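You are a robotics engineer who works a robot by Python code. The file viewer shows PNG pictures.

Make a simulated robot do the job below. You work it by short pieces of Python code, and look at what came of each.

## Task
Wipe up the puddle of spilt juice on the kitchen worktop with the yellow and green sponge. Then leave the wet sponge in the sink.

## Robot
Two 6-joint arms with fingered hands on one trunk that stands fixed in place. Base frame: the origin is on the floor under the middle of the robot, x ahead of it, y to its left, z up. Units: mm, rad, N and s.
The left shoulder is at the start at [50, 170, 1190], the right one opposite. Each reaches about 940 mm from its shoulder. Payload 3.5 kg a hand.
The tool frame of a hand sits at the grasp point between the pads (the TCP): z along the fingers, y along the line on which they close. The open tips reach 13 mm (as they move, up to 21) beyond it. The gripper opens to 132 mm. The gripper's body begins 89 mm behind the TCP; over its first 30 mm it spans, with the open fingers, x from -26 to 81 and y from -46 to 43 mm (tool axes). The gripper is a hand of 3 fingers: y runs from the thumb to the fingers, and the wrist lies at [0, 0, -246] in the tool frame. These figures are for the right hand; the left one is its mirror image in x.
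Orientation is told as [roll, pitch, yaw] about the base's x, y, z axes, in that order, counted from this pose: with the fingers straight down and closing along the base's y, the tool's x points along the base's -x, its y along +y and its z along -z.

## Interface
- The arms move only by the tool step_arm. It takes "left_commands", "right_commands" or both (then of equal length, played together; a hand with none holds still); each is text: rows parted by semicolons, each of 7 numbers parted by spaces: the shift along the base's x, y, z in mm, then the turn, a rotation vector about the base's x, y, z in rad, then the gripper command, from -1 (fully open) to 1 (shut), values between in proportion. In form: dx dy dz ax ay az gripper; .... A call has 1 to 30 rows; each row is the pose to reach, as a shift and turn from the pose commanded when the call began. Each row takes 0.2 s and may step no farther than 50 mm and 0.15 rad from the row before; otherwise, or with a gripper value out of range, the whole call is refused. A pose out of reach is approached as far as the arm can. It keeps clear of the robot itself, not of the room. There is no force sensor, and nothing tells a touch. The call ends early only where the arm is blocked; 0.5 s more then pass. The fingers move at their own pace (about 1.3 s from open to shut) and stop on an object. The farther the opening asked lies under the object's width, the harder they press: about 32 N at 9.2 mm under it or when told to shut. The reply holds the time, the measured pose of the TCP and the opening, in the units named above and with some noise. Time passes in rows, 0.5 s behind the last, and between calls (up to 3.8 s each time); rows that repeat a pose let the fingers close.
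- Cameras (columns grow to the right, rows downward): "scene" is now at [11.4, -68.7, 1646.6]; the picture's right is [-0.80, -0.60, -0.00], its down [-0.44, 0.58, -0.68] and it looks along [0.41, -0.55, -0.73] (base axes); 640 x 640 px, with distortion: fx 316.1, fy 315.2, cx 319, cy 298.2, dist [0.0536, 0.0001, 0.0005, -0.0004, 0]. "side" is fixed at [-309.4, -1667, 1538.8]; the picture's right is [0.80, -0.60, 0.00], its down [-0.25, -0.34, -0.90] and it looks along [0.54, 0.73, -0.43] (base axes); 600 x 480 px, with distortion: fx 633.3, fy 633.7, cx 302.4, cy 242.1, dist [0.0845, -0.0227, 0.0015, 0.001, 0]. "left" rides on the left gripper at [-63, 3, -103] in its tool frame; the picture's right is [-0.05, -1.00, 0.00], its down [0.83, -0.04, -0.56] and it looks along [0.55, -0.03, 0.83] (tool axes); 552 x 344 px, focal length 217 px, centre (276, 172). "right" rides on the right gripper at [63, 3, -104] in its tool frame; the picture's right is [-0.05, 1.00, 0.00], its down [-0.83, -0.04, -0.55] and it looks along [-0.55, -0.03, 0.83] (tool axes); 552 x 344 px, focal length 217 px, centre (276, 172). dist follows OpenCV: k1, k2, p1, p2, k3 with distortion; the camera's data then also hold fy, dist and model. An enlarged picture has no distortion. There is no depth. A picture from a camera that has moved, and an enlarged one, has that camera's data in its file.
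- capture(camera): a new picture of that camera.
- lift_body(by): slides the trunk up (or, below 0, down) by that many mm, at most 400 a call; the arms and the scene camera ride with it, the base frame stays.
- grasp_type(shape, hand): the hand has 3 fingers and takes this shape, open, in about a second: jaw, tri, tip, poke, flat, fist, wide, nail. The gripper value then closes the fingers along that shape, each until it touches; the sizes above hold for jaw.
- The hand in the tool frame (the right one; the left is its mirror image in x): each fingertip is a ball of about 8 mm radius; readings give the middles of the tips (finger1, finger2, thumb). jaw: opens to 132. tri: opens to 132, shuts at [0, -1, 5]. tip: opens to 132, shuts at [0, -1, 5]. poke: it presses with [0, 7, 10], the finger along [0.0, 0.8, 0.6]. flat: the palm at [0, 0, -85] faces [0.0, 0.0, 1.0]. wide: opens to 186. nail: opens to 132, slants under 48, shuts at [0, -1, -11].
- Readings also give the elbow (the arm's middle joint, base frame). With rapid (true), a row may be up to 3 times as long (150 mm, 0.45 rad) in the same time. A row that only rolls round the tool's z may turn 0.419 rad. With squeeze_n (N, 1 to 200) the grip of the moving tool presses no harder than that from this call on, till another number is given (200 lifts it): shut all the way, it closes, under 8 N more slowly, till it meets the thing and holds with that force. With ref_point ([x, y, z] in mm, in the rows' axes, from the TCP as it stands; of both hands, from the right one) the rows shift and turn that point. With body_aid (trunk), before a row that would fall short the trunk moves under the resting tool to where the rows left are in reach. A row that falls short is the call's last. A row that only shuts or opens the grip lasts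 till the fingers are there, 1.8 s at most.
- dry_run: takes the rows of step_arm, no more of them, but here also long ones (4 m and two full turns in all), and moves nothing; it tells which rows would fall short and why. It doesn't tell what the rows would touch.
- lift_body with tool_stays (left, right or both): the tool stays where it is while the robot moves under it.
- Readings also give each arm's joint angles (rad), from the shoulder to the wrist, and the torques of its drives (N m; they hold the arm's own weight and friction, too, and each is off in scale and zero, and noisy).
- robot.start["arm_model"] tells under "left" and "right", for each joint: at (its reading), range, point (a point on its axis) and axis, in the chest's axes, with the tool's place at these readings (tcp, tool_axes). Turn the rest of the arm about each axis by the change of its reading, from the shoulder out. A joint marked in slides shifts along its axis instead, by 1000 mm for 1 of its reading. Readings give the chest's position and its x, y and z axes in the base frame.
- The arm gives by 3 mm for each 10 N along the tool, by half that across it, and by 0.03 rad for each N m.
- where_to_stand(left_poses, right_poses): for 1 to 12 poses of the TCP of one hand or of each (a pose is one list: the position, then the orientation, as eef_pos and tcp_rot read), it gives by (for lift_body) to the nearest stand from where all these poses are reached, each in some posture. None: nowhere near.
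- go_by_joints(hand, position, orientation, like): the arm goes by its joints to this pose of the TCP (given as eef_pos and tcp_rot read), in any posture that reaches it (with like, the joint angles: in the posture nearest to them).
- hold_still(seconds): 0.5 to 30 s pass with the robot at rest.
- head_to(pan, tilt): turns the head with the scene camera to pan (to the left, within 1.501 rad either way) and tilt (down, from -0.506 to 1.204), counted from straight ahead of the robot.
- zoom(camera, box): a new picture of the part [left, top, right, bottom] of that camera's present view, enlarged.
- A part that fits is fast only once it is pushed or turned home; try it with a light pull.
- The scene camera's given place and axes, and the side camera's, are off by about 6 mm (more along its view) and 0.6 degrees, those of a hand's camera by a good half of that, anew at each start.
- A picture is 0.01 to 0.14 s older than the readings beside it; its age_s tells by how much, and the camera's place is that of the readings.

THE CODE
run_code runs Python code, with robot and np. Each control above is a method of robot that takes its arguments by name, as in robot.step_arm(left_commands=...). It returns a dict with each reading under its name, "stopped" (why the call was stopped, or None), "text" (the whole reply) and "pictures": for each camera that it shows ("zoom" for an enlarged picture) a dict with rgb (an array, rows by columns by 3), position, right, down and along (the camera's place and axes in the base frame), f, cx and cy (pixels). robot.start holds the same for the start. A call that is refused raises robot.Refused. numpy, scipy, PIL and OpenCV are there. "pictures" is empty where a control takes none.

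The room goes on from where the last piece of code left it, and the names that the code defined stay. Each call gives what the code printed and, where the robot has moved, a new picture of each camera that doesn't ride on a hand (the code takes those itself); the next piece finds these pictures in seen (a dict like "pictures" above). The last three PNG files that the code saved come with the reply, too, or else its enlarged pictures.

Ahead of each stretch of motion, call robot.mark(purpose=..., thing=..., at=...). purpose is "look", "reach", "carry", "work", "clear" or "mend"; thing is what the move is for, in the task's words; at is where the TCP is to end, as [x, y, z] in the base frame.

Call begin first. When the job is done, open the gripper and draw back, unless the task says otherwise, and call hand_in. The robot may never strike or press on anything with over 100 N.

Request:
begin()

```text
The code runs in /workdir/runs/start0.
t: 0.0
left_eef_pos: [553.8, -79.5, 1177.5]
left_tcp_rot: [0.001, 0.0, 0.0]
left_opening: 131.8
left_shape: jaw
left_fingertips: [[-11.4, 73.3, 5.2], [11.6, 74.5, 5.3], [0.1, -74.6, 4.1]]
left_joint angles: [-0.459, 1.967, 0.0, 0.188, 0.0, -1.967, 2.03]
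left_joint torques: [0.79, 11.69, -0.7, 8.93, 0.1, 0.04, -0.07]
left_elbow: [471.2, -38.1, 1385.3]
right_eef_pos: [220.6, -681.9, 1107.9]
right_tcp_rot: [0.001, 0.0, -0.001]
right_opening: 131.9
right_shape: jaw
right_fingertips: [[11.8, 73.5, 5.2], [-12.1, 74.0, 5.4], [-0.1, -74.4, 4.2]]
right_joint angles: [1.25, 1.868, 0.0, 0.145, 0.0, -1.868, -2.82]
right_joint torques: [-0.8, 12.83, -0.68, 6.37, -0.01, 0.0, 0.08]
right_elbow: [191.1, -591.7, 1324.9]
trunk travel left (down, up): [-675.0, 35.0]
chest position: [1.0, -2.0, 1190.0]
chest axes: [[1.0, 0.0, -0.0006], [0.0, 1.0, 0.001], [0.0006, -0.001, 1.0]]
head pan, tilt: [-0.927, 0.815]
at 0 s; pictures: scene, side
```

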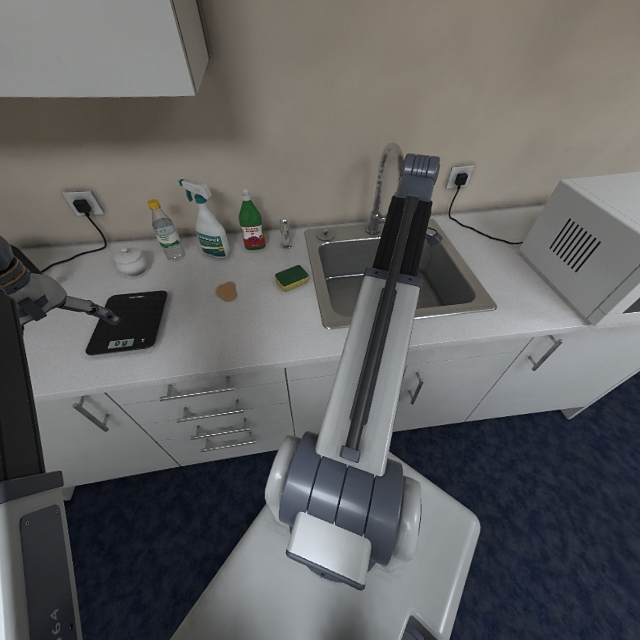

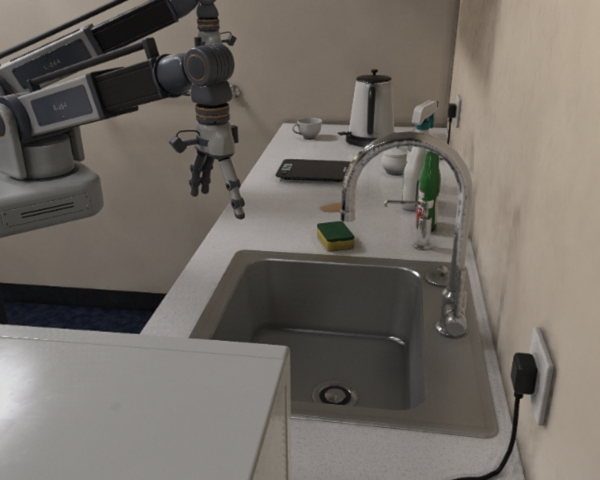

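```python
import pickle, json
from PIL import Image
print(robot.start.keys())
for k,v in robot.start.items():
    if k not in ('pictures','text'): print(k,v)
for k,p in robot.start['pictures'].items():
    print(k,{a:b for a,b in p.items() if a!='rgb'})
z1=robot.zoom(camera='scene',box=[200,230,340,330])
z2=robot.zoom(camera='side',box=[290,180,390,260])
for z in (z1,z2):
    print({a:b for a,b in z['pictures']['zoom'].items() if a!='rgb'}, z['pictures']['zoom']['rgb'].shape)
Image.fromarray(z1['pictures']['zoom']['rgb']).save('z1.png')
Image.fromarray(z2['pictures']['zoom']['rgb']).save('z2.png')
r=robot.capture(camera='right')
print({a:b for a,b in r['pictures']['right'].items() if a!='rgb'})
Image.fromarray(r['pictures']['right']['rgb']).resize((1104,688)).save('r.png')
```

```text
dict_keys(['stopped', 'text', 't', 'left_eef_pos', 'left_tcp_rot', 'left_opening', 'left_shape', 'left_fingertips', 'left_joint angles', 'left_joint torques', 'left_elbow', 'right_eef_pos', 'right_tcp_rot', 'right_opening', 'right_shape', 'right_fingertips', 'right_joint angles', 'right_joint torques', 'right_elbow', 'trunk travel left (down, up)', 'chest position', 'chest axes', 'head pan, tilt', 'pictures', 'arm_model'])
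stopped None
t 0.0
left_eef_pos [553.8, -79.5, 1177.5]
left_tcp_rot [0.001, 0.0, 0.0]
left_opening 131.8
left_shape jaw
left_fingertips [[-11.4, 73.3, 5.2], [11.6, 74.5, 5.3], [0.1, -74.6, 4.1]]
left_joint angles [-0.459, 1.967, 0.0, 0.188, 0.0, -1.967, 2.03]
left_joint torques [0.79, 11.69, -0.7, 8.93, 0.1, 0.04, -0.07]
left_elbow [471.2, -38.1, 1385.3]
right_eef_pos [220.6, -681.9, 1107.9]
right_tcp_rot [0.001, 0.0, -0.001]
right_opening 131.9
right_shape jaw
right_fingertips [[11.8, 73.5, 5.2], [-12.1, 74.0, 5.4], [-0.1, -74.4, 4.2]]
right_joint angles [1.25, 1.868, 0.0, 0.145, 0.0, -1.868, -2.82]
right_joint torques [-0.8, 12.83, -0.68, 6.37, -0.01, 0.0, 0.08]
right_elbow [191.1, -591.7, 1324.9]
trunk travel left (down, up) [-675.0, 35.0]
chest position [1.0, -2.0, 1190.0]
chest axes [[1.0, 0.0, -0.0006], [0.0, 1.0, 0.001], [0.0006, -0.001, 1.0]]
head pan, tilt [-0.927, 0.815]
arm_model {'left': {'at': [-0.45955, 1.96734, 0.0, 0.18762, -0.00017, -1.96699, 2.03034], 'range': [[-1.8675, 1.8675], [0.66323, 2.40855], [0.0, 0.0], [0.0, 0.27925], [-2.86234, 2.86234], [-2.00713, 2.00713], [-3.00197, 3.00197]], 'point': [[49.4, 171.0, -129.4], [49.3, 171.1, 0.6], [297.3, 48.5, 116.7], [468.9, -36.4, 197.1], [468.9, -36.4, 197.1], [551.6, -77.2, 235.8], [551.6, -77.3, 170.8]], 'axis': [[-0.0006, 0.001, 1.0], [-0.4435, -0.8963, 0.0006], [0.0, 0.0, 0.0], [0.8265, -0.4087, 0.387], [-0.8265, 0.4087, -0.387], [-0.4434, -0.8963, 0.0004], [-0.0009, 0.0009, 1.0]], 'slides': [False, False, False, True, False, False, False], 'tcp': [551.8, -77.5, -10.6], 'tool_axes': [[-1.0, -0.0001, -0.0009], [-0.0001, 1.0, -0.0009], [0.0009, -0.0009, -1.0]]}, 'right': {'at': [1.25, 1.86785, 0.0, 0.14416, 0.0, -1.86785, -2.82063], 'range': [[-1.8675, 1.8675], [0.66323, 2.40855], [0.0, 0.0], [0.0, 0.27925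], [-2.86234, 2.86234], [-2.00713, 2.00713], [-3.00197, 3.00197]], 'point': [[49.4, -169.0, -129.1], [49.3, -168.9, 0.9], [139.8, -441.0, 89.1], [189.2, -589.9, 137.3], [189.2, -589.9, 137.3], [219.4, -680.6, 166.7], [219.4, -680.6, 101.7]], 'axis': [[0.0006, -0.001, -1.0], [-0.949, -0.3154, -0.0002], [0.0, 0.0, 0.0], [0.3014, -0.9071, 0.2938], [0.3014, -0.9071, 0.2938], [-0.949, -0.3153, -0.0002], [0.0005, -0.001, -1.0]], 'slides': [False, False, False, True, False, False, False], 'tcp': [219.5, -680.8, -79.7], 'tool_axes': [[-1.0, 0.0001, -0.0005], [0.0001, 1.0, -0.001], [0.0005, -0.001, -1.0]]}}
scene {'position': array([  11.4,  -68.7, 1646.6]), 'right': array([-7.992e-01, -6.010e-01, -1.000e-04]), 'down': array([-0.4379,  0.5825, -0.6848]), 'along': array([ 0.4116, -0.5473, -0.7287]), 'f': 316.1, 'cx': 319.0, 'cy': 298.2, 'fy': 315.2, 'dist': array([ 0.0536,  0.0001,  0.0005, -0.0004,  0.    ]), 'model': 'radial', 'age_s': 0.05}
right {'position': array([ 157.6, -680.2, 1211.5]), 'right': array([0.0534, 0.9985, 0.0011]), 'down': array([ 0.8303, -0.045 ,  0.5554]), 'along': array([ 0.5547, -0.0288, -0.8316]), 'f': 217.1, 'cx': 276.0, 'cy': 172.0, 'age_s': 0.045}
left {'position': array([ 616.3,  -76.2, 1280.5]), 'right': array([ 5.190e-02, -9.986e-01,  3.000e-04]), 'down': array([-0.8305, -0.043 ,  0.5553]), 'along': array([-0.5546, -0.0291, -0.8317]), 'f': 217.1, 'cx': 276.0, 'cy': 172.0, 'age_s': 0.033}
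side {'position': array([ -309.4, -1667. ,  1538.8]), 'right': array([ 0.8017, -0.5977,  0.    ]), 'down': array([-0.2548, -0.3418, -0.9046]), 'along': array([ 0.5406,  0.7252, -0.4263]), 'f': 633.3, 'cx': 302.4, 'cy': 242.1, 'fy': 633.7, 'dist': array([ 0.0845, -0.0227,  0.0015,  0.001 ,  0.    ]), 'model': 'radial', 'age_s': 0.055}
{'position': array([  11.4,  -68.7, 1646.6]), 'right': array([-7.992e-01, -6.010e-01, -1.000e-04]), 'down': array([-0.4379,  0.5825, -0.6848]), 'along': array([ 0.4116, -0.5473, -0.7287]), 'f': 1454.5, 'cx': 543.3, 'cy': 403.6, 'age_s': 0.05} (640, 640, 3)
{'position': array([ -309.4, -1667. ,  1538.8]), 'right': array([ 0.8017, -0.5977,  0.    ]), 'down': array([-0.2548, -0.3418, -0.9046]), 'along': array([ 0.5406,  0.7252, -0.4263]), 'f': 3794.0, 'cx': 75.1, 'cy': 371.4, 'age_s': 0.055} (479, 600, 3)
{'position': array([ 157.6, -680.2, 1211.5]), 'right': array([0.0534, 0.9985, 0.0011]), 'down': array([ 0.8303, -0.045 ,  0.5554]), 'along': array([ 0.5547, -0.0288, -0.8316]), 'f': 217.1, 'cx': 276.0, 'cy': 172.0, 'age_s': 0.045}
at 0 s; pictures: z1.png, z2.png, r.png
```

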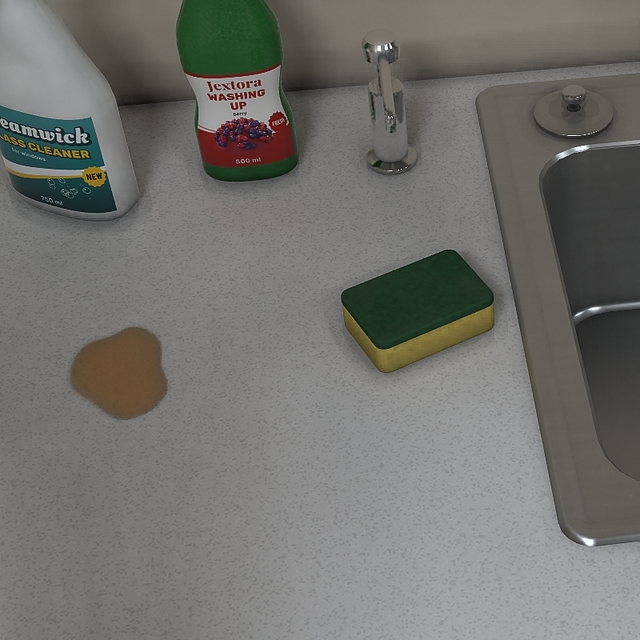

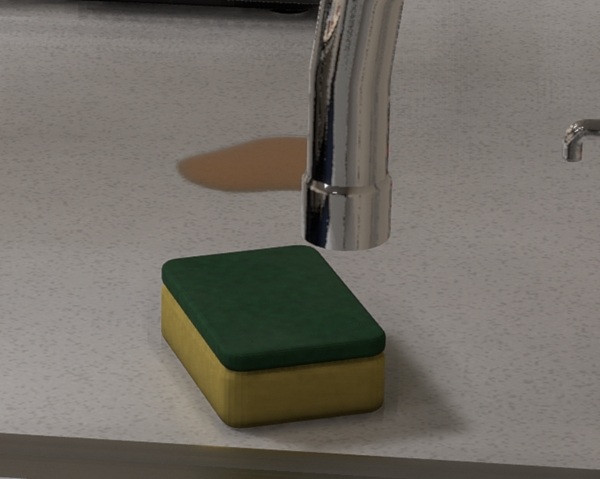

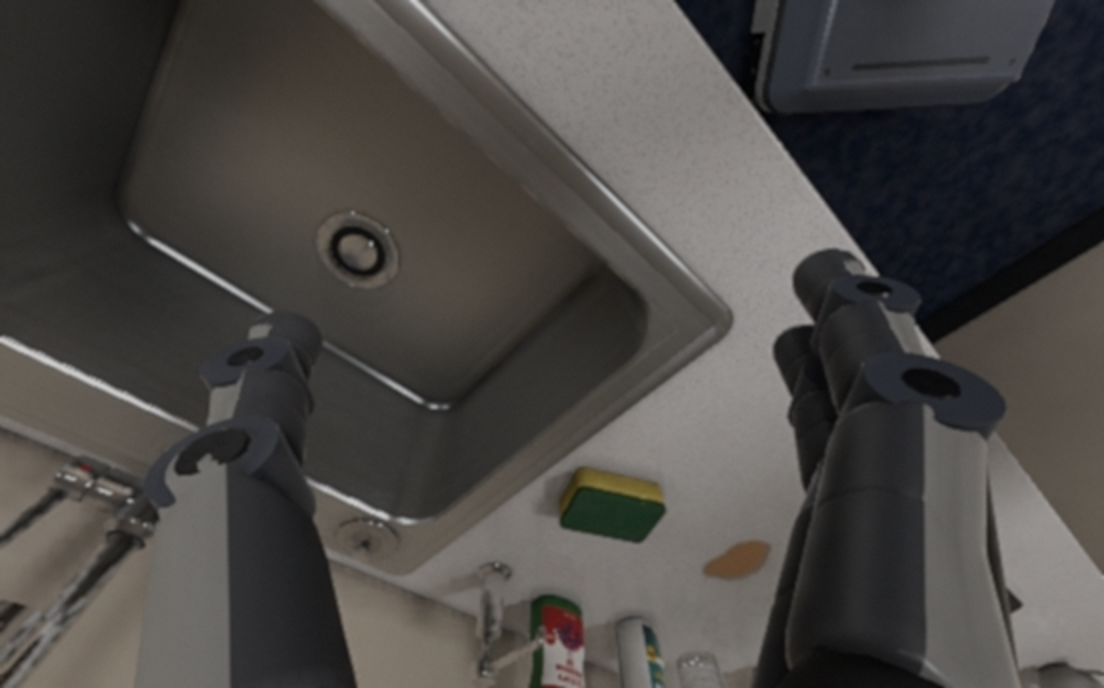

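```python
import cv2
def ray(p,u,v):
    fy=p.get('fy',p['f'])
    if 'dist' in p:
        K=np.array([[p['f'],0,p['cx']],[0,fy,p['cy']],[0,0,1.]])
        x,y=cv2.undistortPoints(np.array([[[u,v]]],float),K,np.array(p['dist'],float))[0,0]
    else:
        x=(u-p['cx'])/p['f']; y=(v-p['cy'])/fy
    d=np.array(p['along'])+x*np.array(p['right'])+y*np.array(p['down'])
    return np.array(p['position'],float), d/np.linalg.norm(d)
def onz(p,u,v,z):
    o,d=ray(p,u,v); return o+d*(z-o[2])/d[2]
def tri(*obs):
    A=np.zeros((3,3));b=np.zeros(3);R=[]
    for p,u,v in obs:
        o,d=ray(p,u,v);M=np.eye(3)-np.outer(d,d);A+=M;b+=M@o;R.append((o,M))
    X=np.linalg.solve(A,b)
    return X.round(1),[round(float(np.linalg.norm(M@(X-o))),1) for o,M in R]
def proj(p,X):
    X=np.array(X,float)-p['position']
    x=X@p['right']/(X@p['along']);y=X@p['down']/(X@p['along'])
    if 'dist' in p:
        k1,k2,p1,p2,k3=p['dist'];r2=x*x+y*y;s=1+k1*r2+k2*r2*r2+k3*r2**3
        x,y=x*s+2*p1*x*y+p2*(r2+2*x*x), y*s+p1*(r2+2*y*y)+2*p2*x*y
    return np.array([p['cx']+p['f']*x,p['cy']+p.get('fy',p['f'])*y])
Z1=z1['pictures']['zoom'];Z2=z2['pictures']['zoom'];R0=r['pictures']['right']
S0=robot.start['pictures']['scene'];D0=robot.start['pictures']['side']
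for a,b,c in [((494,297),(226,358),(578,487)),((451,248),(388,338),(558,525)),((383,346),(160,262),(667,505)),((341,295),(312,244),(641,543))]:
    print(tri((Z1,*a),(Z2,*b)), tri((Z1,*a),(Z2,*b),(R0,c[0]/2,c[1]/2)), tri((Z1,*a),(R0,c[0]/2,c[1]/2)))
print('bottom',tri((Z1,494,325),(Z2,230,428)))
z3=robot.zoom(camera='right',box=[260,210,400,310]);Z3=z3['pictures']['zoom']
z4=robot.zoom(camera='scene',box=[290,140,510,360]);Z4=z4['pictures']['zoom']
z5=robot.zoom(camera='side',box=[170,120,530,450]);Z5=z5['pictures']['zoom']
for n,z in (('z3',Z3),('z4',Z4),('z5',Z5)):
    Image.fromarray(z['rgb']).save(n+'.png'); print(z['rgb'].shape)
```

```text
(array([ 506.1, -666.4,  935.6]), [1.2, 1.2]) (array([ 506.4, -669.6,  936.6]), [3.7, 1.7, 4.4]) (array([ 510.8, -672. ,  932. ]), [3.4, 3.4])
(array([ 565.7, -689.8,  935.7]), [1.7, 1.7]) (array([ 565.8, -692.3,  937. ]), [3.8, 1.2, 4.0]) (array([ 569. , -694.1,  933.8]), [3.6, 3.6])
(array([ 539.1, -581.7,  935.3]), [2.9, 2.9]) (array([ 539.7, -582.9,  936.2]), [4.2, 1.7, 2.7]) (array([ 539.6, -583. ,  935.1]), [3.4, 3.4])
(array([ 598.9, -603.7,  934.9]), [3.2, 3.2]) (array([ 599.6, -605.2,  937.1]), [5.7, 1.0, 4.7]) (array([ 599.2, -605.1,  936.8]), [5.2, 5.2])
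bottom (array([ 507.8, -667.4,  906.2]), [1.3, 1.3])
(344, 552, 3)
(640, 640, 3)
(479, 600, 3)
at 0 s; pictures: z3.png, z4.png, z5.png
```

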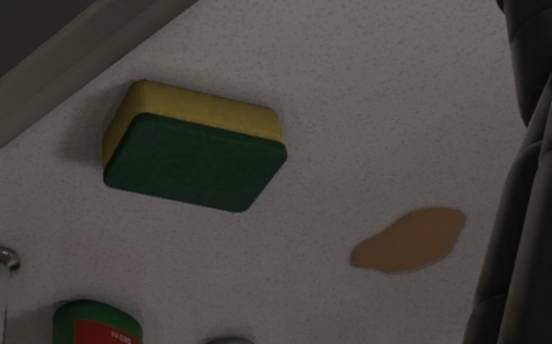

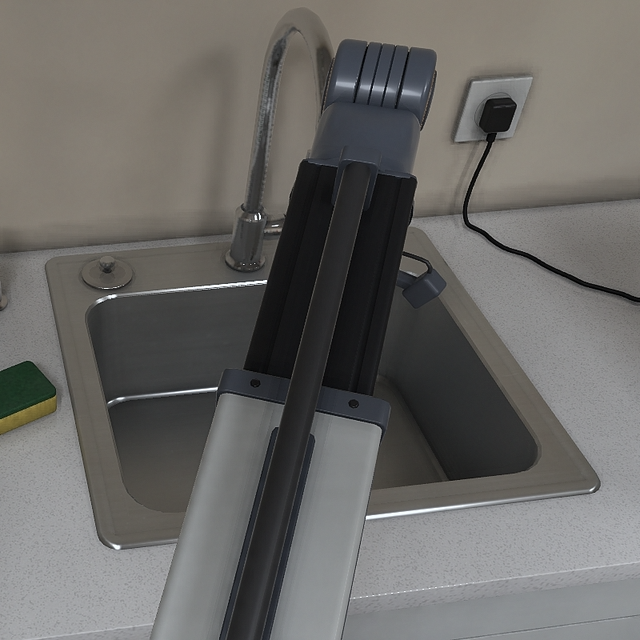

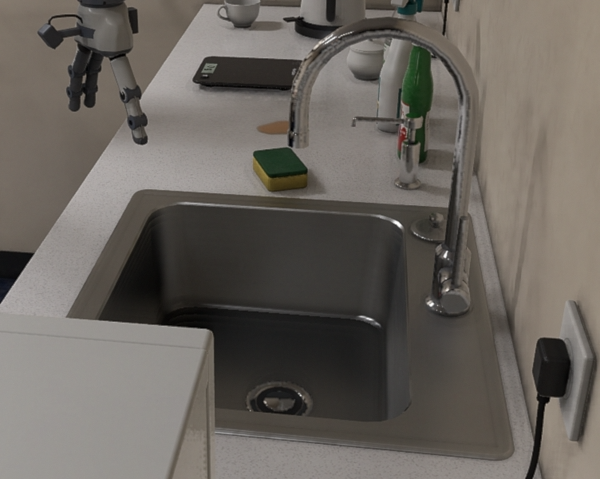

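```python
np.set_printoptions(suppress=True,precision=1)
def puddle_mask(p):
    a=p['rgb'].astype(float);hsv=cv2.cvtColor(p['rgb'],cv2.COLOR_RGB2HSV)
    m=((hsv[...,0]>6)&(hsv[...,0]<20)&(hsv[...,1]>80)).astype(np.uint8)
    return m
def outline(p,z,seed):
    m=puddle_mask(p);n,l=cv2.connectedComponents(m);m=(l==l[seed[1],seed[0]]).astype(np.uint8)
    c=max(cv2.findContours(m,cv2.RETR_EXTERNAL,cv2.CHAIN_APPROX_NONE)[0],key=len)[:,0]
    return np.array([onz(p,u,v,z) for u,v in c[::4]])
for p,s in ((Z1,(120,372)),(Z3,(410,243)),(Z2,(250,165))):
    P=outline(p,905,s);print(P.mean(0),P.min(0),P.max(0))
PUD=outline(Z1,905,(120,372))
print('sink corners')
print(tri((Z4,107,549),(Z5,134,189),(R0,734/2,317/2)))
print(tri((Z4,46,257),(Z5,472,208),(R0,402/2,576/2)))
print('plug',tri((Z4,107,262),(Z5,437,217),(R0,365/2,545/2)))
print('drain',tri((Z5,279,401),(R0,357/2,248/2)))
print('tap base',tri((Z4,246,260),(Z5,448,305)))
print('tap top',tri((Z4,298,10),(Z5,385,19)))
for nm,(u,v) in dict(fl=(128,500),bl=(88,305),fr=(535,468),br=(425,280)).items(): print(nm,onz(Z4,u,v,907))
for nm,(u,v) in dict(fl=(107,549),bl=(46,257),fr=(600,490),br=(420,228)).items(): print('outer',nm,onz(Z4,u,v,907))
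print('disp base',tri((Z1,391,160),(Z5,407,184)),'top',tri((Z1,380,40),(Z5,415,118)))
print('green front',onz(Z1,250,181,905),'spray front',onz(Z1,110,218,905),onz(Z1,20,200,905))
print('scale',[onz(S0,u,v,915) for u,v in ((167,291),(155,345),(86,354),(112,294))])
print('front edge',onz(S0,100,390,905),onz(S0,300,362,905))
print('spout',tri((Z5,298,146),(R0,0,0))) 
for z in (1050,1075,1100): print(onz(Z5,298,146,z))
for t in (0,): 
    o,d=ray(Z5,355,125); print('dispenser tip', [ (o+d*(z-o[2])/d[2]) for z in (970,985,1000)])
```

```text
[ 690.5 -470.3  905. ] [ 648.3 -508.6  905. ] [ 729.6 -438.3  905. ]
[ 705.9 -473.   905. ] [ 663.3 -512.6  905. ] [ 746.8 -439.5  905. ]
[ 684.9 -463.6  905. ] [ 653.5 -496.1  905. ] [ 724.1 -441.2  905. ]
sink corners
(array([ 341.6, -539.3,  907.3]), [3.2, 2.8, 2.9])
(array([ 706.3, -899.1,  910.3]), [5.4, 2.9, 4.0])
plug (array([ 611.7, -913.4,  929.8]), [3.1, 3.8, 4.4])
drain (array([ 330.3, -910.6,  743. ]), [2.4, 2.4])
tap base (array([  480.3, -1051.8,   909.9]), [1.3, 1.3])
tap top (array([ 422.2, -971.9, 1269.3]), [6.8, 6.8])
fl [ 359.6 -602.2  907. ]
bl [ 593.7 -843.6  907. ]
fr [  32.9 -905.2  907. ]
br [  265.8 -1158.2   907. ]
outer fl [ 339.1 -536.6  907. ]
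outer bl [ 704.6 -894.8  907. ]
outer fr [ -33. -915.  907.]
outer br [  321.6 -1272.4   907. ]
disp base (array([ 700.8, -773.4,  904.6]), [1.7, 1.7]) top (array([ 702.9, -776.2, 1017.2]), [1.3, 1.3])
green front [ 771.9 -681.2  905. ] spray front [ 827.3 -580.5  905. ] [ 902.6 -552.2  905. ]
scale [array([ 833.2, -351. ,  915. ]), array([ 678.7, -205.8,  915. ]), array([796.7, -83.6, 915. ]), array([ 956. , -241.7,  915. ])]
front edge [675.3 -51.2 905. ] [ 328.9 -405.5  905. ]
spout (array([ 225.5, -897.3, 1089.8]), [113.3, 113.3])
[ 441.2 -808.  1050. ]
[ 402.9 -851.9 1075. ]
[ 364.5 -895.8 1100. ]
dispenser tip [array([ 695.6, -656.7,  970. ]), array([ 669.1, -683.3,  985. ]), array([ 642.6, -710. , 1000. ])]
at 0 s; pictures: none, as the robot has not moved
```

```python
from scipy.spatial.transform import Rotation as Rot, Slerp
from scipy.interpolate import CubicSpline, PchipInterpolator
def RR(pitch,yaw,roll=0): return Rot.from_euler('xyz',[roll,pitch,yaw])
RB=np.diag([-1.,1,-1])
cmd={'p':np.array([220.6,-681.9,1107.9]),'R':RR(0,0),'g':-1.}
def rows_of(poses):
    out=[]
    for p,R,g in poses:
        d=np.array(p)-cmd['p'];a=(R*cmd['R'].inv()).as_rotvec()
        out.append(' '.join(f'{x:.2f}' for x in d)+' '+' '.join(f'{x:.4f}' for x in a)+f' {g:.3f}')
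    return '; '.join(out)
def show(r):
    for k in ('stopped','t','right_eef_pos','right_tcp_rot','right_opening','right_fingertips','right_joint angles','right_joint torques','chest position'): print(k,r.get(k))
def go(poses,**kw):
    r=robot.step_arm(right_commands=rows_of(poses),**kw)
    cmd['p'],cmd['R'],cmd['g']=np.array(poses[-1][0],float),poses[-1][1],poses[-1][2]
    show(r);return r
PIT=-np.radians(18);YAW=np.radians(-21)
key=[((530,-627,1005),RR(PIT,YAW),-1),((552.7,-636,934),RR(PIT,YAW),-1),((600,-520,970),RR(PIT,YAW),-1),((640,-450,932),RR(PIT,YAW),-1),((745,-490,932),RR(PIT,YAW),-1),((730,-530,932),RR(PIT,YAW),-1),((690,-470,1000),RR(PIT,YAW),-1),((369,-810,1000),RR(PIT,np.radians(-50)),-1),((369,-810,775),RR(PIT,np.radians(-50)),-1)]
d=robot.dry_run(right_commands=rows_of(key));print(d['text'])
e1=np.array([np.cos(YAW),np.sin(YAW),0]);e2=np.array([-np.sin(YAW),np.cos(YAW),0])
Q=PUD-np.array([690,-470,905]);print((Q@e1).min(),(Q@e1).max(),(Q@e2).min(),(Q@e2).max())
```

```text
every row is in reach
right fingertips at the last pose, as now bent (base frame): [[419.0, -755.0, 767.0], [434.0, -772.0, 775.0], [312.0, -859.0, 772.0]]
-44.85135365977373 39.40398106941773 -31.657348240098273 33.38875239606879
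at 0 s; pictures: scene, side
```

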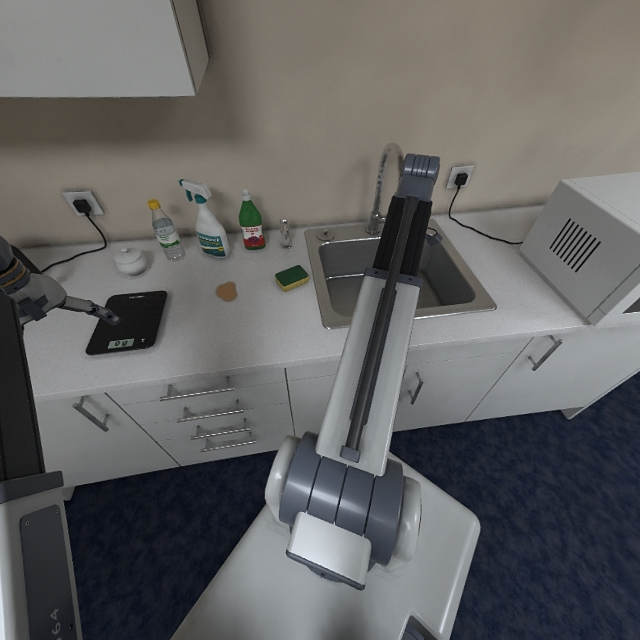

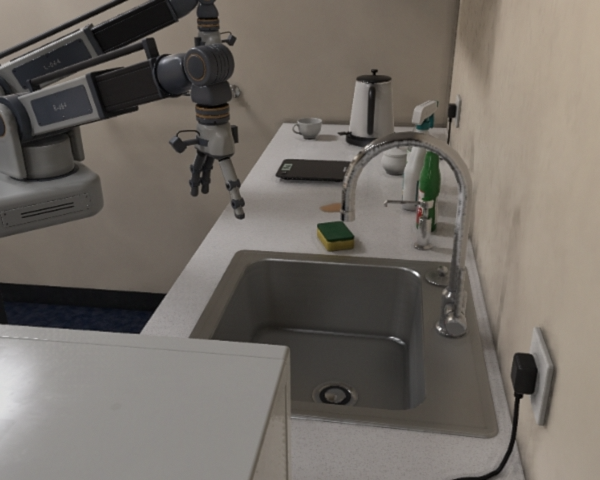

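```python
def path(wps,n,g=None,ease=True):
    # wps: list of (pos,Rot); smooth curve from the commanded pose through them
    P=np.array([cmd['p']]+[w[0] for w in wps],float);Rs=Rot.concatenate([cmd['R']]+[w[1] for w in wps])
    s=np.r_[0,np.cumsum(np.linalg.norm(np.diff(P,axis=0),axis=1))];s/=s[-1]
    f=PchipInterpolator(s,P);sl=Slerp(s,Rs)
    t=np.arange(1,n+1)/n
    if ease: t=0.35*t+0.65*(0.5-0.5*np.cos(np.pi*t))
    t=np.clip(t,0,1);g=cmd['g'] if g is None else g
    return [(f(x),sl(x),cmd['g']+(g-cmd['g'])*x) for x in t]
def chk(ps):
    P=np.array([cmd['p']]+[p[0] for p in ps]);Rs=[cmd['R']]+[p[1] for p in ps]
    return np.linalg.norm(np.diff(P,axis=0),axis=1).max(),max((b*a.inv()).magnitude() for a,b in zip(Rs,Rs[1:]))
RG=RR(PIT,YAW)
pre=np.array([537,-630,995.])
ps=path([((440,-640,1060),RR(PIT*0.75,YAW*0.75)),(pre,RG)],12)
print(chk(ps))
robot.mark(purpose='reach',thing='yellow and green sponge',at=[553,-636,934])
r1=go(ps)
c=robot.capture(camera='right');H1=c['pictures']['right']
print({a:b for a,b in H1.items() if a!='rgb'})
Image.fromarray(H1['rgb']).resize((1104,688),Image.LANCZOS).save('r.png')
```

```text
(np.float64(38.56763938594117), 0.06197152327543167)
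stopped None
t 3.6
right_eef_pos [536.5, -629.9, 994.7]
right_tcp_rot [-0.002, -0.314, -0.365]
right_opening 131.9
right_fingertips [[11.8, 73.5, 5.2], [-12.1, 74.0, 5.4], [-0.1, -74.4, 4.2]]
right_joint angles [0.805, 1.639, 0.0, 0.18, 0.133, -1.354, -2.021]
right_joint torques [-1.11, 14.72, -0.76, 0.75, 0.01, 0.24, 0.13]
chest position [1.3, -1.9, 1190.0]
{'position': array([ 452.3, -594.3, 1075.4]), 'right': array([0.4, 0.9, 0. ]), 'down': array([ 0.6, -0.3,  0.8]), 'along': array([ 0.7, -0.3, -0.6]), 'f': 217.1, 'cx': 276.0, 'cy': 172.0, 'age_s': 0.02}
at 4 s; pictures: scene, side, r.png
```

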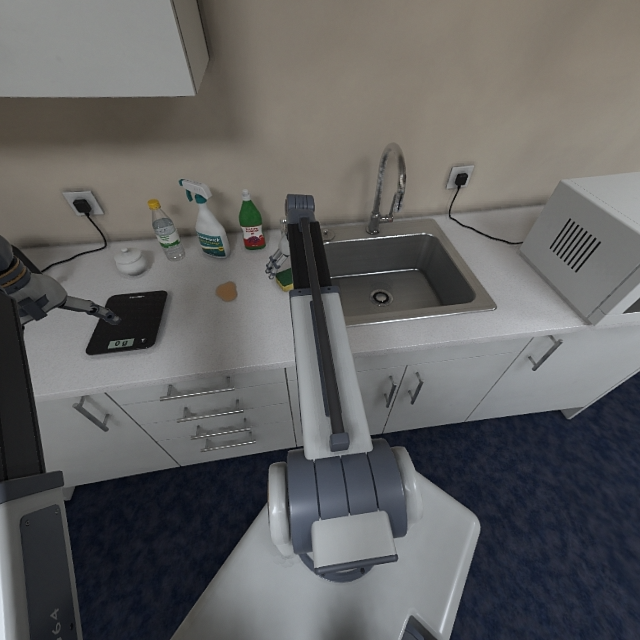

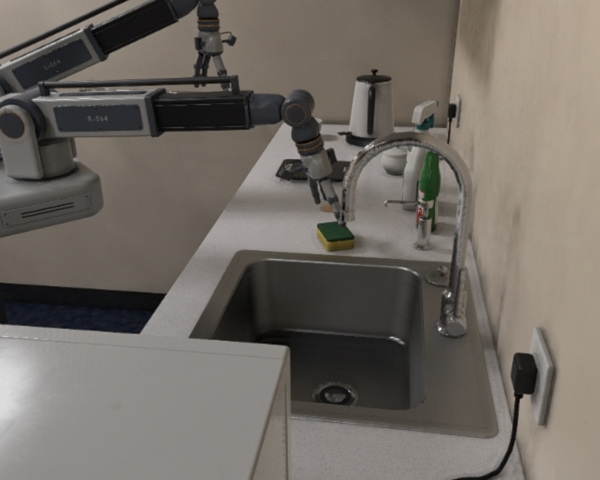

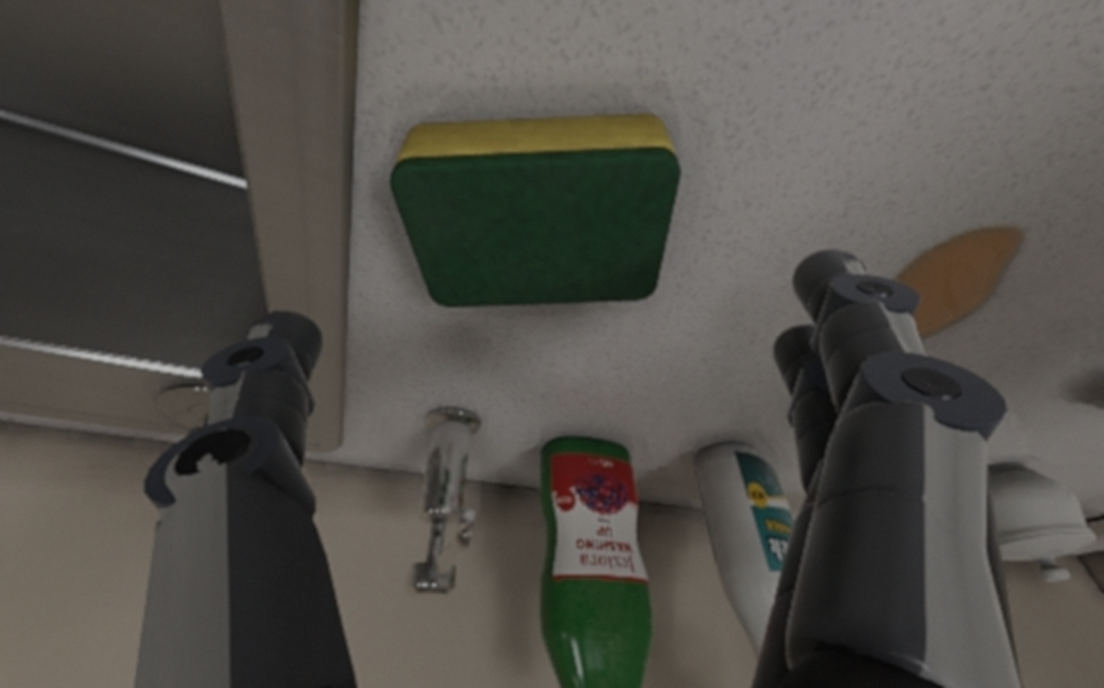

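```python
from scipy.optimize import least_squares
z6=robot.zoom(camera='right',box=[175,40,365,165]);Z6=z6['pictures']['zoom']
def smask(p):
    hsv=cv2.cvtColor(cv2.GaussianBlur(p['rgb'],(3,3),0),cv2.COLOR_RGB2HSV)
    m=((hsv[...,0]>20)&(hsv[...,0]<95)&(hsv[...,1]>75)).astype(np.uint8)
    return cv2.morphologyEx(m,cv2.MORPH_CLOSE,np.ones((5,5)))
def scont(p,X):
    m=smask(p);n,l=cv2.connectedComponents(m);u,v=proj(p,X).astype(int);m=(l==l[v,u]).astype(np.uint8)
    return max(cv2.findContours(m,cv2.RETR_EXTERNAL,cv2.CHAIN_APPROX_NONE)[0],key=len)[:,0].astype(float)
def model(x):
    cx,cy,z0,yaw,L,W,Hh=x;r=7;pts=[]
    for sx,sy,a0 in ((1,1,0),(-1,1,90),(-1,-1,180),(1,-1,270)):
        for a in np.radians(np.linspace(a0,a0+90,6)):
            for z,ins in ((0,2),(2,0),(Hh-2,0),(Hh,2)):
                pts.append([sx*(W/2-r)+(r-ins)*np.cos(a),sy*(L/2-r)+(r-ins)*np.sin(a),z])
    return RR(0,yaw).apply(pts)+[cx,cy,z0]
ang=np.radians(np.arange(0,360,6));DIR=np.c_[np.cos(ang),np.sin(ang)]
views={'Z1':Z1,'Z2':Z2,'Z3':Z3,'Z6':Z6}
SUP={k:(scont(p,[553,-636,930])@DIR.T).max(0)+0.5 for k,p in views.items()}
def resid(x,keys):
    M=model(x);o=[]
    for k in keys:
        p=views[k];uv=np.array([proj(p,m) for m in M]);dist=(np.array([553,-636,920])-p['position'])@p['along']
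        o.append(((uv@DIR.T).max(0)-SUP[k])*dist/p['f'])
    return np.concatenate(o)
np.set_printoptions(precision=3)
for keys in (['Z1','Z2'],['Z3','Z6'],['Z2','Z6'],['Z1','Z2','Z3','Z6']):
    s=least_squares(resid,[553,-636,905,-0.37,95,65,30],args=(keys,),x_scale=[1,1,1,.02,1,1,1]);print(keys,s.x,np.sqrt(np.mean(s.fun**2)))
for z0 in (900,903,906):
    s=least_squares(lambda y:resid(np.r_[y[:2],z0,y[2:]],['Z6']),[553,-636,-0.37,95,65,30],x_scale=[1,1,.02,1,1,1]);print(z0,s.x,np.sqrt(np.mean(s.fun**2)))
print('puddle tip',tri((H1,1024/2,231/2),(Z3,466,213)))
z7=robot.zoom(camera='side',box=[290,170,390,260]);Z7=z7['pictures']['zoom']
Image.fromarray(Z6['rgb']).save('z6.png')
im=Z7['rgb'].copy()
def tipsw(r):
    Rm=Rot.from_euler('xyz',r['right_tcp_rot']).as_matrix()@RB
    return np.array(r['right_fingertips'])@Rm.T+r['right_eef_pos']
for t in tipsw(r1):
    cv2.circle(im,tuple(int(a) for a in proj(Z7,t)),int(8*Z7['f']/((t-Z7['position'])@Z7['along'])),(255,0,0),1)
Image.fromarray(im).save('z7.png');print(tipsw(r1))
```

```text
['Z1', 'Z2'] [ 553.191 -635.371  904.622   -0.376   95.313   64.817   31.602] 1.3310456954334453
['Z3', 'Z6'] [ 546.223 -639.742  916.987   -0.376   94.302   66.604   29.603] 0.8086085281651817
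['Z2', 'Z6'] [ 549.521 -640.951  910.628   -0.393   99.459   66.399   29.355] 1.0084281707246294
['Z1', 'Z2', 'Z3', 'Z6'] [ 551.626 -638.561  908.211   -0.383   97.602   66.023   31.043] 2.958786029879424
900 [ 554.073 -643.01    -0.378  102.993   69.816   35.548] 0.15278624031742696
903 [ 552.375 -642.197   -0.378  101.315   68.778   34.89 ] 0.148306615424578
906 [ 550.678 -641.384   -0.378   99.636   67.739   34.231] 0.14397381714641708
puddle tip (array([ 645.3, -450.8,  920.6]), [0.3, 0.3])
[[ 553.791 -557.835  985.97 ]
 [ 575.261 -565.505  993.161]
 [ 511.198 -699.887  990.878]]
at 4 s; pictures: z6.png, z7.png
```

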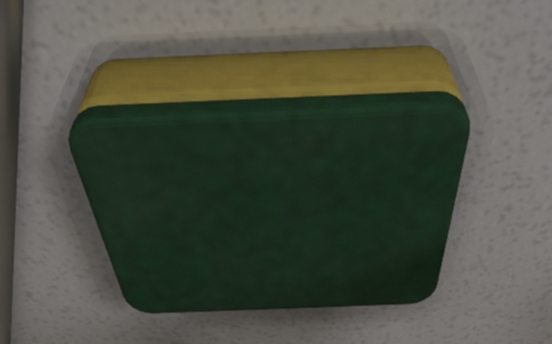

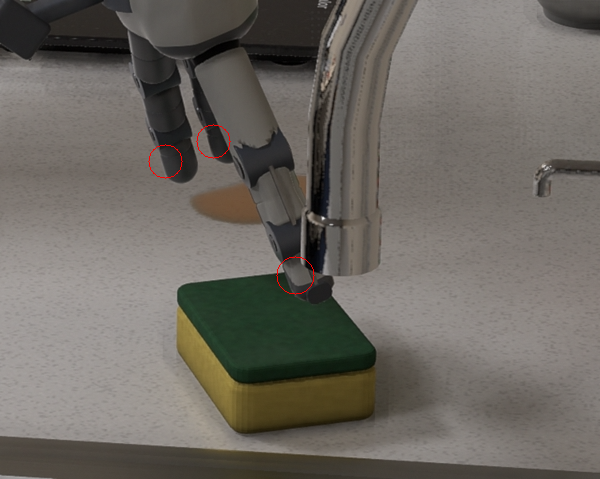

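```python
za=robot.zoom(camera='side',box=[305,180,355,230])['pictures']['zoom']
zb=robot.zoom(camera='right',box=[110,100,450,220])['pictures']['zoom']
zc=robot.zoom(camera='scene',box=[245,235,315,305])['pictures']['zoom']
for n,p in (('za',za),('zb',zb),('zc',zc)):
    im=np.clip(255*(p['rgb']/255.)**0.7,0,255).astype(np.uint8).copy()
    k=2 if n=='zb' else 1
    im=cv2.resize(im,None,fx=k,fy=k,interpolation=cv2.INTER_CUBIC)
    for t in tipsw(r1):
        uv=proj(p,t)*k;rad=k*8*p['f']/((t-p['position'])@p['along']);print(n,uv,rad)
        cv2.circle(im,tuple(int(round(a)) for a in uv),int(rad),(255,0,0),1)
    Image.fromarray(im).save(n+'.png')
```

```text
za [152.735 195.57 ] 32.23248234921638
za [240.15  158.744] 32.16886623659344
za [387.135 400.557] 35.22845656891084
zb [977.988 248.635] 48.0310818140438
zb [942.382 368.727] 43.11526759488401
zb [130.024 351.531] 44.225626885009135
zc [262.169 369.759] 23.76791848549701
zc [228.467 316.014] 23.578952981368236
zc [620.16  191.908] 22.459506203916135
at 4 s; pictures: za.png, zb.png, zc.png
```

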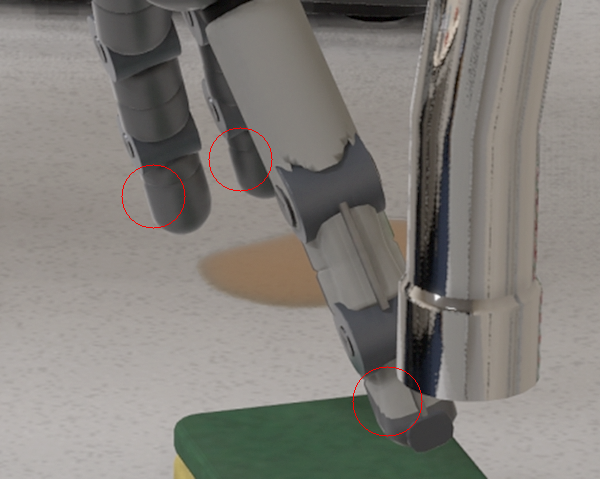

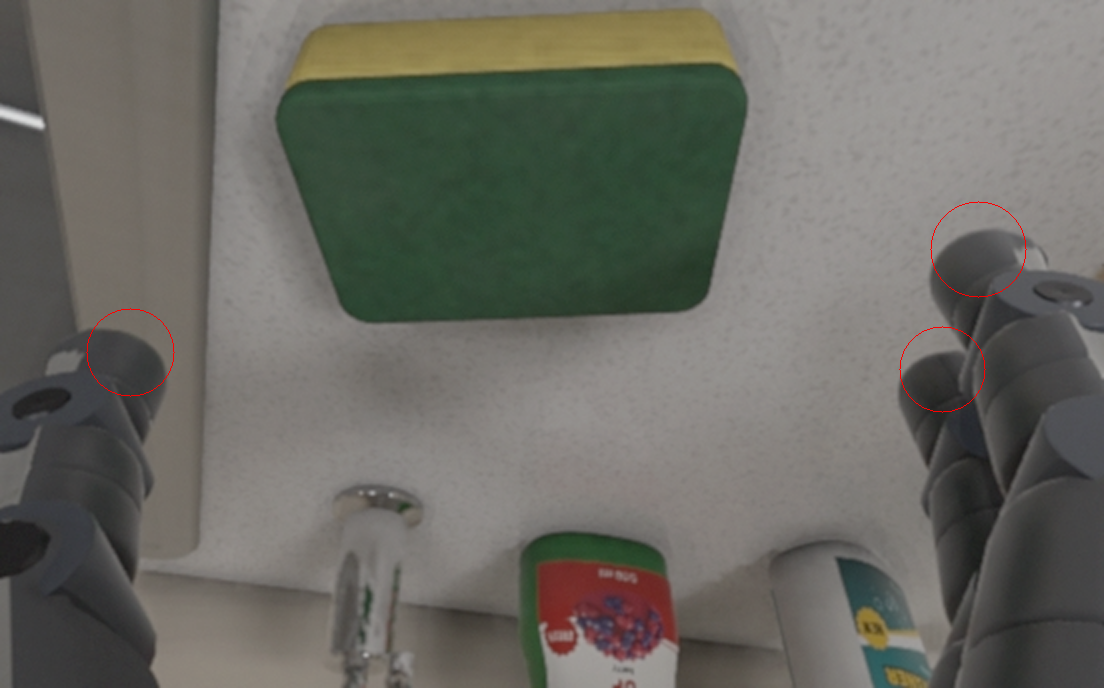

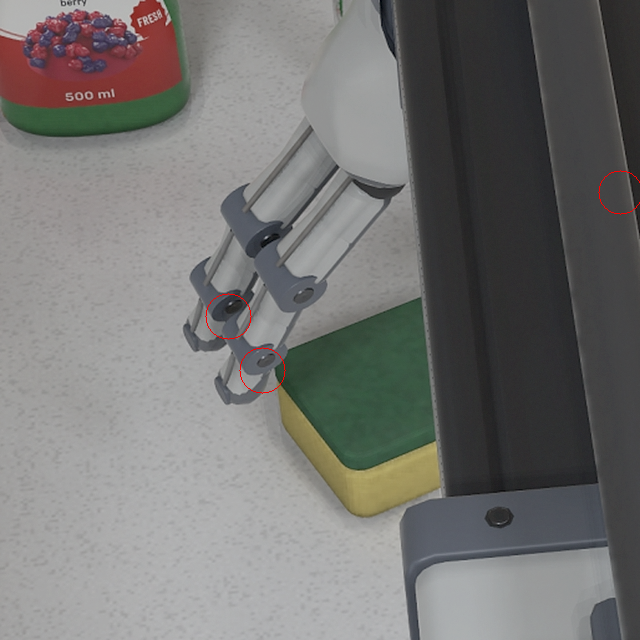

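```python
T=tipsw(r1)
def adj(p,q,hand=None):
    # q: shift (camera axes), rotvec (camera axes)
    A=np.array([p['right'],p['down'],p['along']]).T
    B=A@Rot.from_rotvec(q[3:]).as_matrix()
    o=dict(p);o['position']=p['position']+A@q[:3];o['right'],o['down'],o['along']=B.T;return o
grp={'Z1':0,'Z2':1,'Z3':2,'Z6':2}
tipobs=[(za,1,T[0],(179,203)),(za,1,T[1],(263,166)),(zc,0,T[0],(243,382)),(zc,0,T[1],(209,329)),(zb,2,T[0],(490,138)),(zb,2,T[1],(471,197)),(zb,2,T[2],(60,186))]
def projN(p,M):
    X=M-p['position'];w=X@p['along'];return np.c_[p['cx']+p['f']*(X@p['right'])/w,p['cy']+p['f']*(X@p['down'])/w]
def res(y):
    x=y[:7];q=y[7:].reshape(3,6);M=model(x);o=[]
    for k,p in views.items():
        p=adj(p,q[grp[k]]);dist=(np.array([553,-636,920])-p['position'])@p['along']
        o.append(((projN(p,M)@DIR.T).max(0)-SUP[k])*dist/p['f']/3)
    for p,g,t,uv in tipobs:
        p=adj(p,q[g]);dist=(t-p['position'])@p['along'];o.append((proj(p,t)-uv)*dist/p['f']/2)
    for g,(a,b) in enumerate(((4,.006),(4,.006),(2.2,.0035))):
        o.append(q[g,:3]/a);o.append(q[g,3:]/b)
    return np.concatenate(o)
s=least_squares(res,np.r_[550,-638,908,-0.377,95,65,30,np.zeros(18)],x_scale=np.r_[1,1,1,.02,1,1,1,[1,1,1,.002,.002,.002]*3])
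print(s.x[:7]);QC=s.x[7:].reshape(3,6);print(QC);print(np.sqrt(np.diag(np.linalg.inv(s.jac.T@s.jac)))[:7])
SP=s.x[:7];ZW=SP[2]
for p,g,sd in ((Z1,0,(120,372)),(Z3,2,(410,243)),(Z2,1,(250,165))):
    P=outline(adj(p,QC[g]),ZW+1,sd);Q=P-np.array([690,-470,905]);print(P.mean(0),(Q@e1).min(),(Q@e1).max(),(Q@e2).min(),(Q@e2).max())
```

```text
[ 544.985 -637.757  911.474   -0.375   94.427   64.376   31.736]
[[ 1.858 -1.575  1.1    0.003  0.004  0.001]
 [-0.885 -0.209 -0.449  0.001 -0.003 -0.   ]
 [ 0.499 -3.395  1.708  0.002  0.003 -0.002]]
[1.049 0.875 1.291 0.011 0.915 1.163 1.192]
[ 683.166 -474.97   912.474] -49.73283281400314 33.958747971012826 -38.476199610638325 26.161420824834313
[ 682.619 -477.744  912.474] -48.16899051541512 35.74268661186605 -41.59098459012542 23.89723263019594
[ 671.742 -469.011  912.474] -48.316698301069906 15.389782397996708 -36.03224884754356 22.24769419546298
at 4 s; pictures: none, as the robot has not moved
```

```python
YAW=-0.375;RG=RR(PIT,YAW)
e1=np.array([np.cos(YAW),np.sin(YAW),0]);e2=np.array([-np.sin(YAW),np.cos(YAW),0])
G=np.array([543,-637,938.5])
ps=path([((541.5,-635.5,965),RG),(G,RG)],5,g=-0.8)
ps+=[(G,RG,-0.8),(G,RG,1.0)]
robot.mark(purpose='reach',thing='yellow and green sponge',at=G.tolist())
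r2=go(ps,squeeze_n=15)
print(tipsw(r2))
H2=robot.capture(camera='right')['pictures']['right']
Image.fromarray(H2['rgb']).resize((1104,688),Image.LANCZOS).save('r.png')
Z8=robot.zoom(camera='side',box=[290,180,390,260])['pictures']['zoom']
Image.fromarray(Z8['rgb']).save('z8.png')
```

```text
stopped None
t 6.8
right_eef_pos [542.1, -637.4, 939.8]
right_tcp_rot [-0.001, -0.313, -0.373]
right_opening 83.8
right_fingertips [[11.9, 47.7, 4.9], [-11.7, 47.8, 5.2], [0.1, -54.0, 4.3]]
right_joint angles [0.805, 1.546, 0.0, 0.188, 0.134, -1.262, -2.025]
right_joint torques [-0.66, 14.51, -0.83, -1.04, 0.04, 0.35, 0.06]
chest position [1.3, -1.9, 1190.0]
[[ 550.356 -589.414  931.429]
 [ 571.388 -597.537  938.41 ]
 [ 523.549 -688.133  935.73 ]]
at 7 s; pictures: scene, side, r.png, z8.png
```

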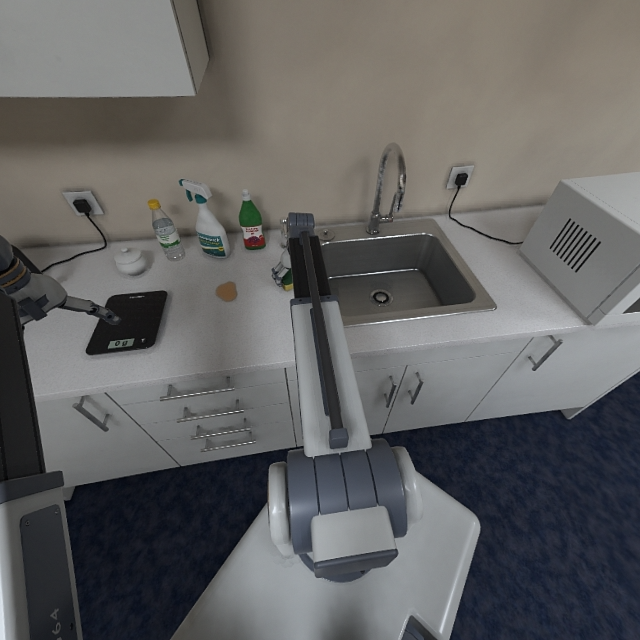

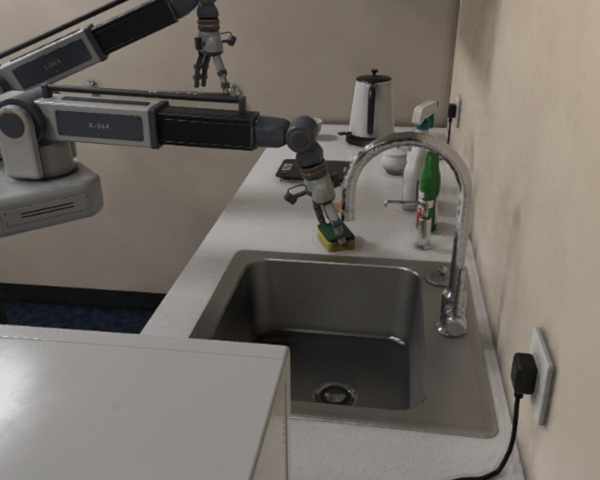

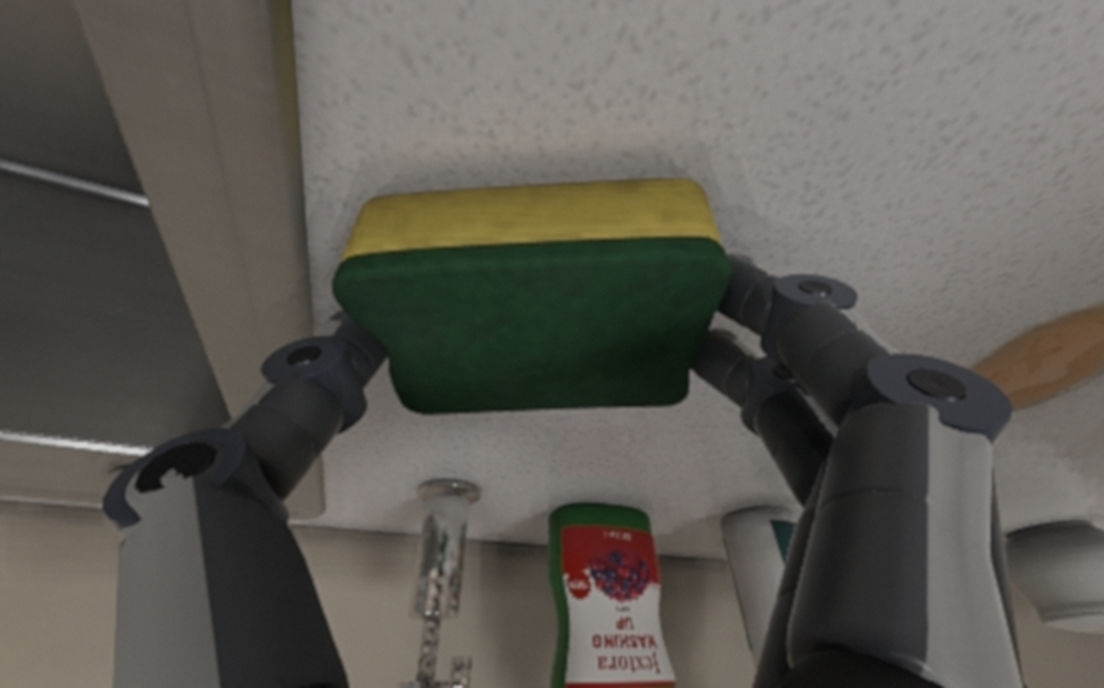

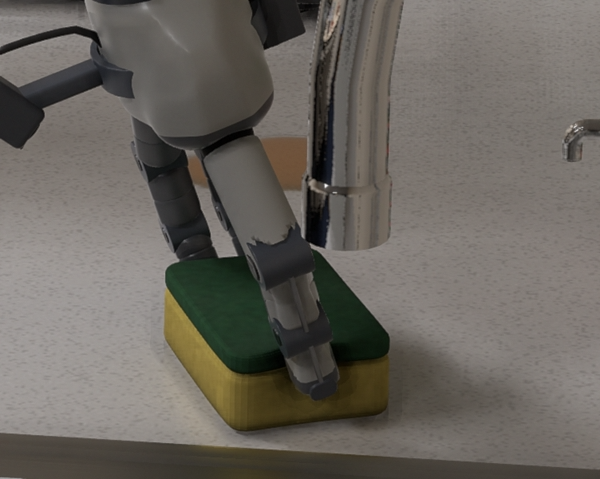

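```python
PC=np.array([680.8,-474.4,0])
OFF=3*e1-2*e2   # sponge centre from the TCP
def W(a,b,z): return PC+a*e1+b*e2-OFF+[0,0,z]
ZP=935.5
A=W(-58,0,ZP)
ps=path([(G+[2,6,22],RG),((G+A)/2+[0,0,38],RG),(A+[-3,-6,24],RG),(A,RG)],12)
print(chk(ps))
robot.mark(purpose='carry',thing='sponge to the puddle of juice',at=A.tolist())
r3=go(ps)
print(A)
def look(tag,box=(290,170,390,250)):
    H=robot.capture(camera='right')['pictures']['right']
    Image.fromarray(H['rgb']).resize((1104,688),Image.LANCZOS).save(f'r{tag}.png')
    Z=robot.zoom(camera='side',box=list(box))['pictures']['zoom']
    Image.fromarray(Z['rgb']).save(f's{tag}.png');return H,Z
H3,Z9=look('3')
```

```text
(np.float64(30.53279320497383), 0.0)
stopped None
t 9.7
right_eef_pos [623.3, -448.5, 936.7]
right_tcp_rot [-0.003, -0.313, -0.371]
right_opening 5.1
right_fingertips [[11.9, 9.2, 5.8], [-11.7, 9.7, 5.0], [0.3, -12.2, 3.4]]
right_joint angles [0.461, 1.539, 0.0, 0.141, 0.024, -1.227, -1.663]
right_joint torques [-0.45, 11.74, -0.82, -1.03, -0.08, 0.27, 0.07]
chest position [0.9, -0.4, 1189.6]
[ 624.772 -450.196  935.5  ]
at 10 s; pictures: scene, side, r3.png, s3.png
```

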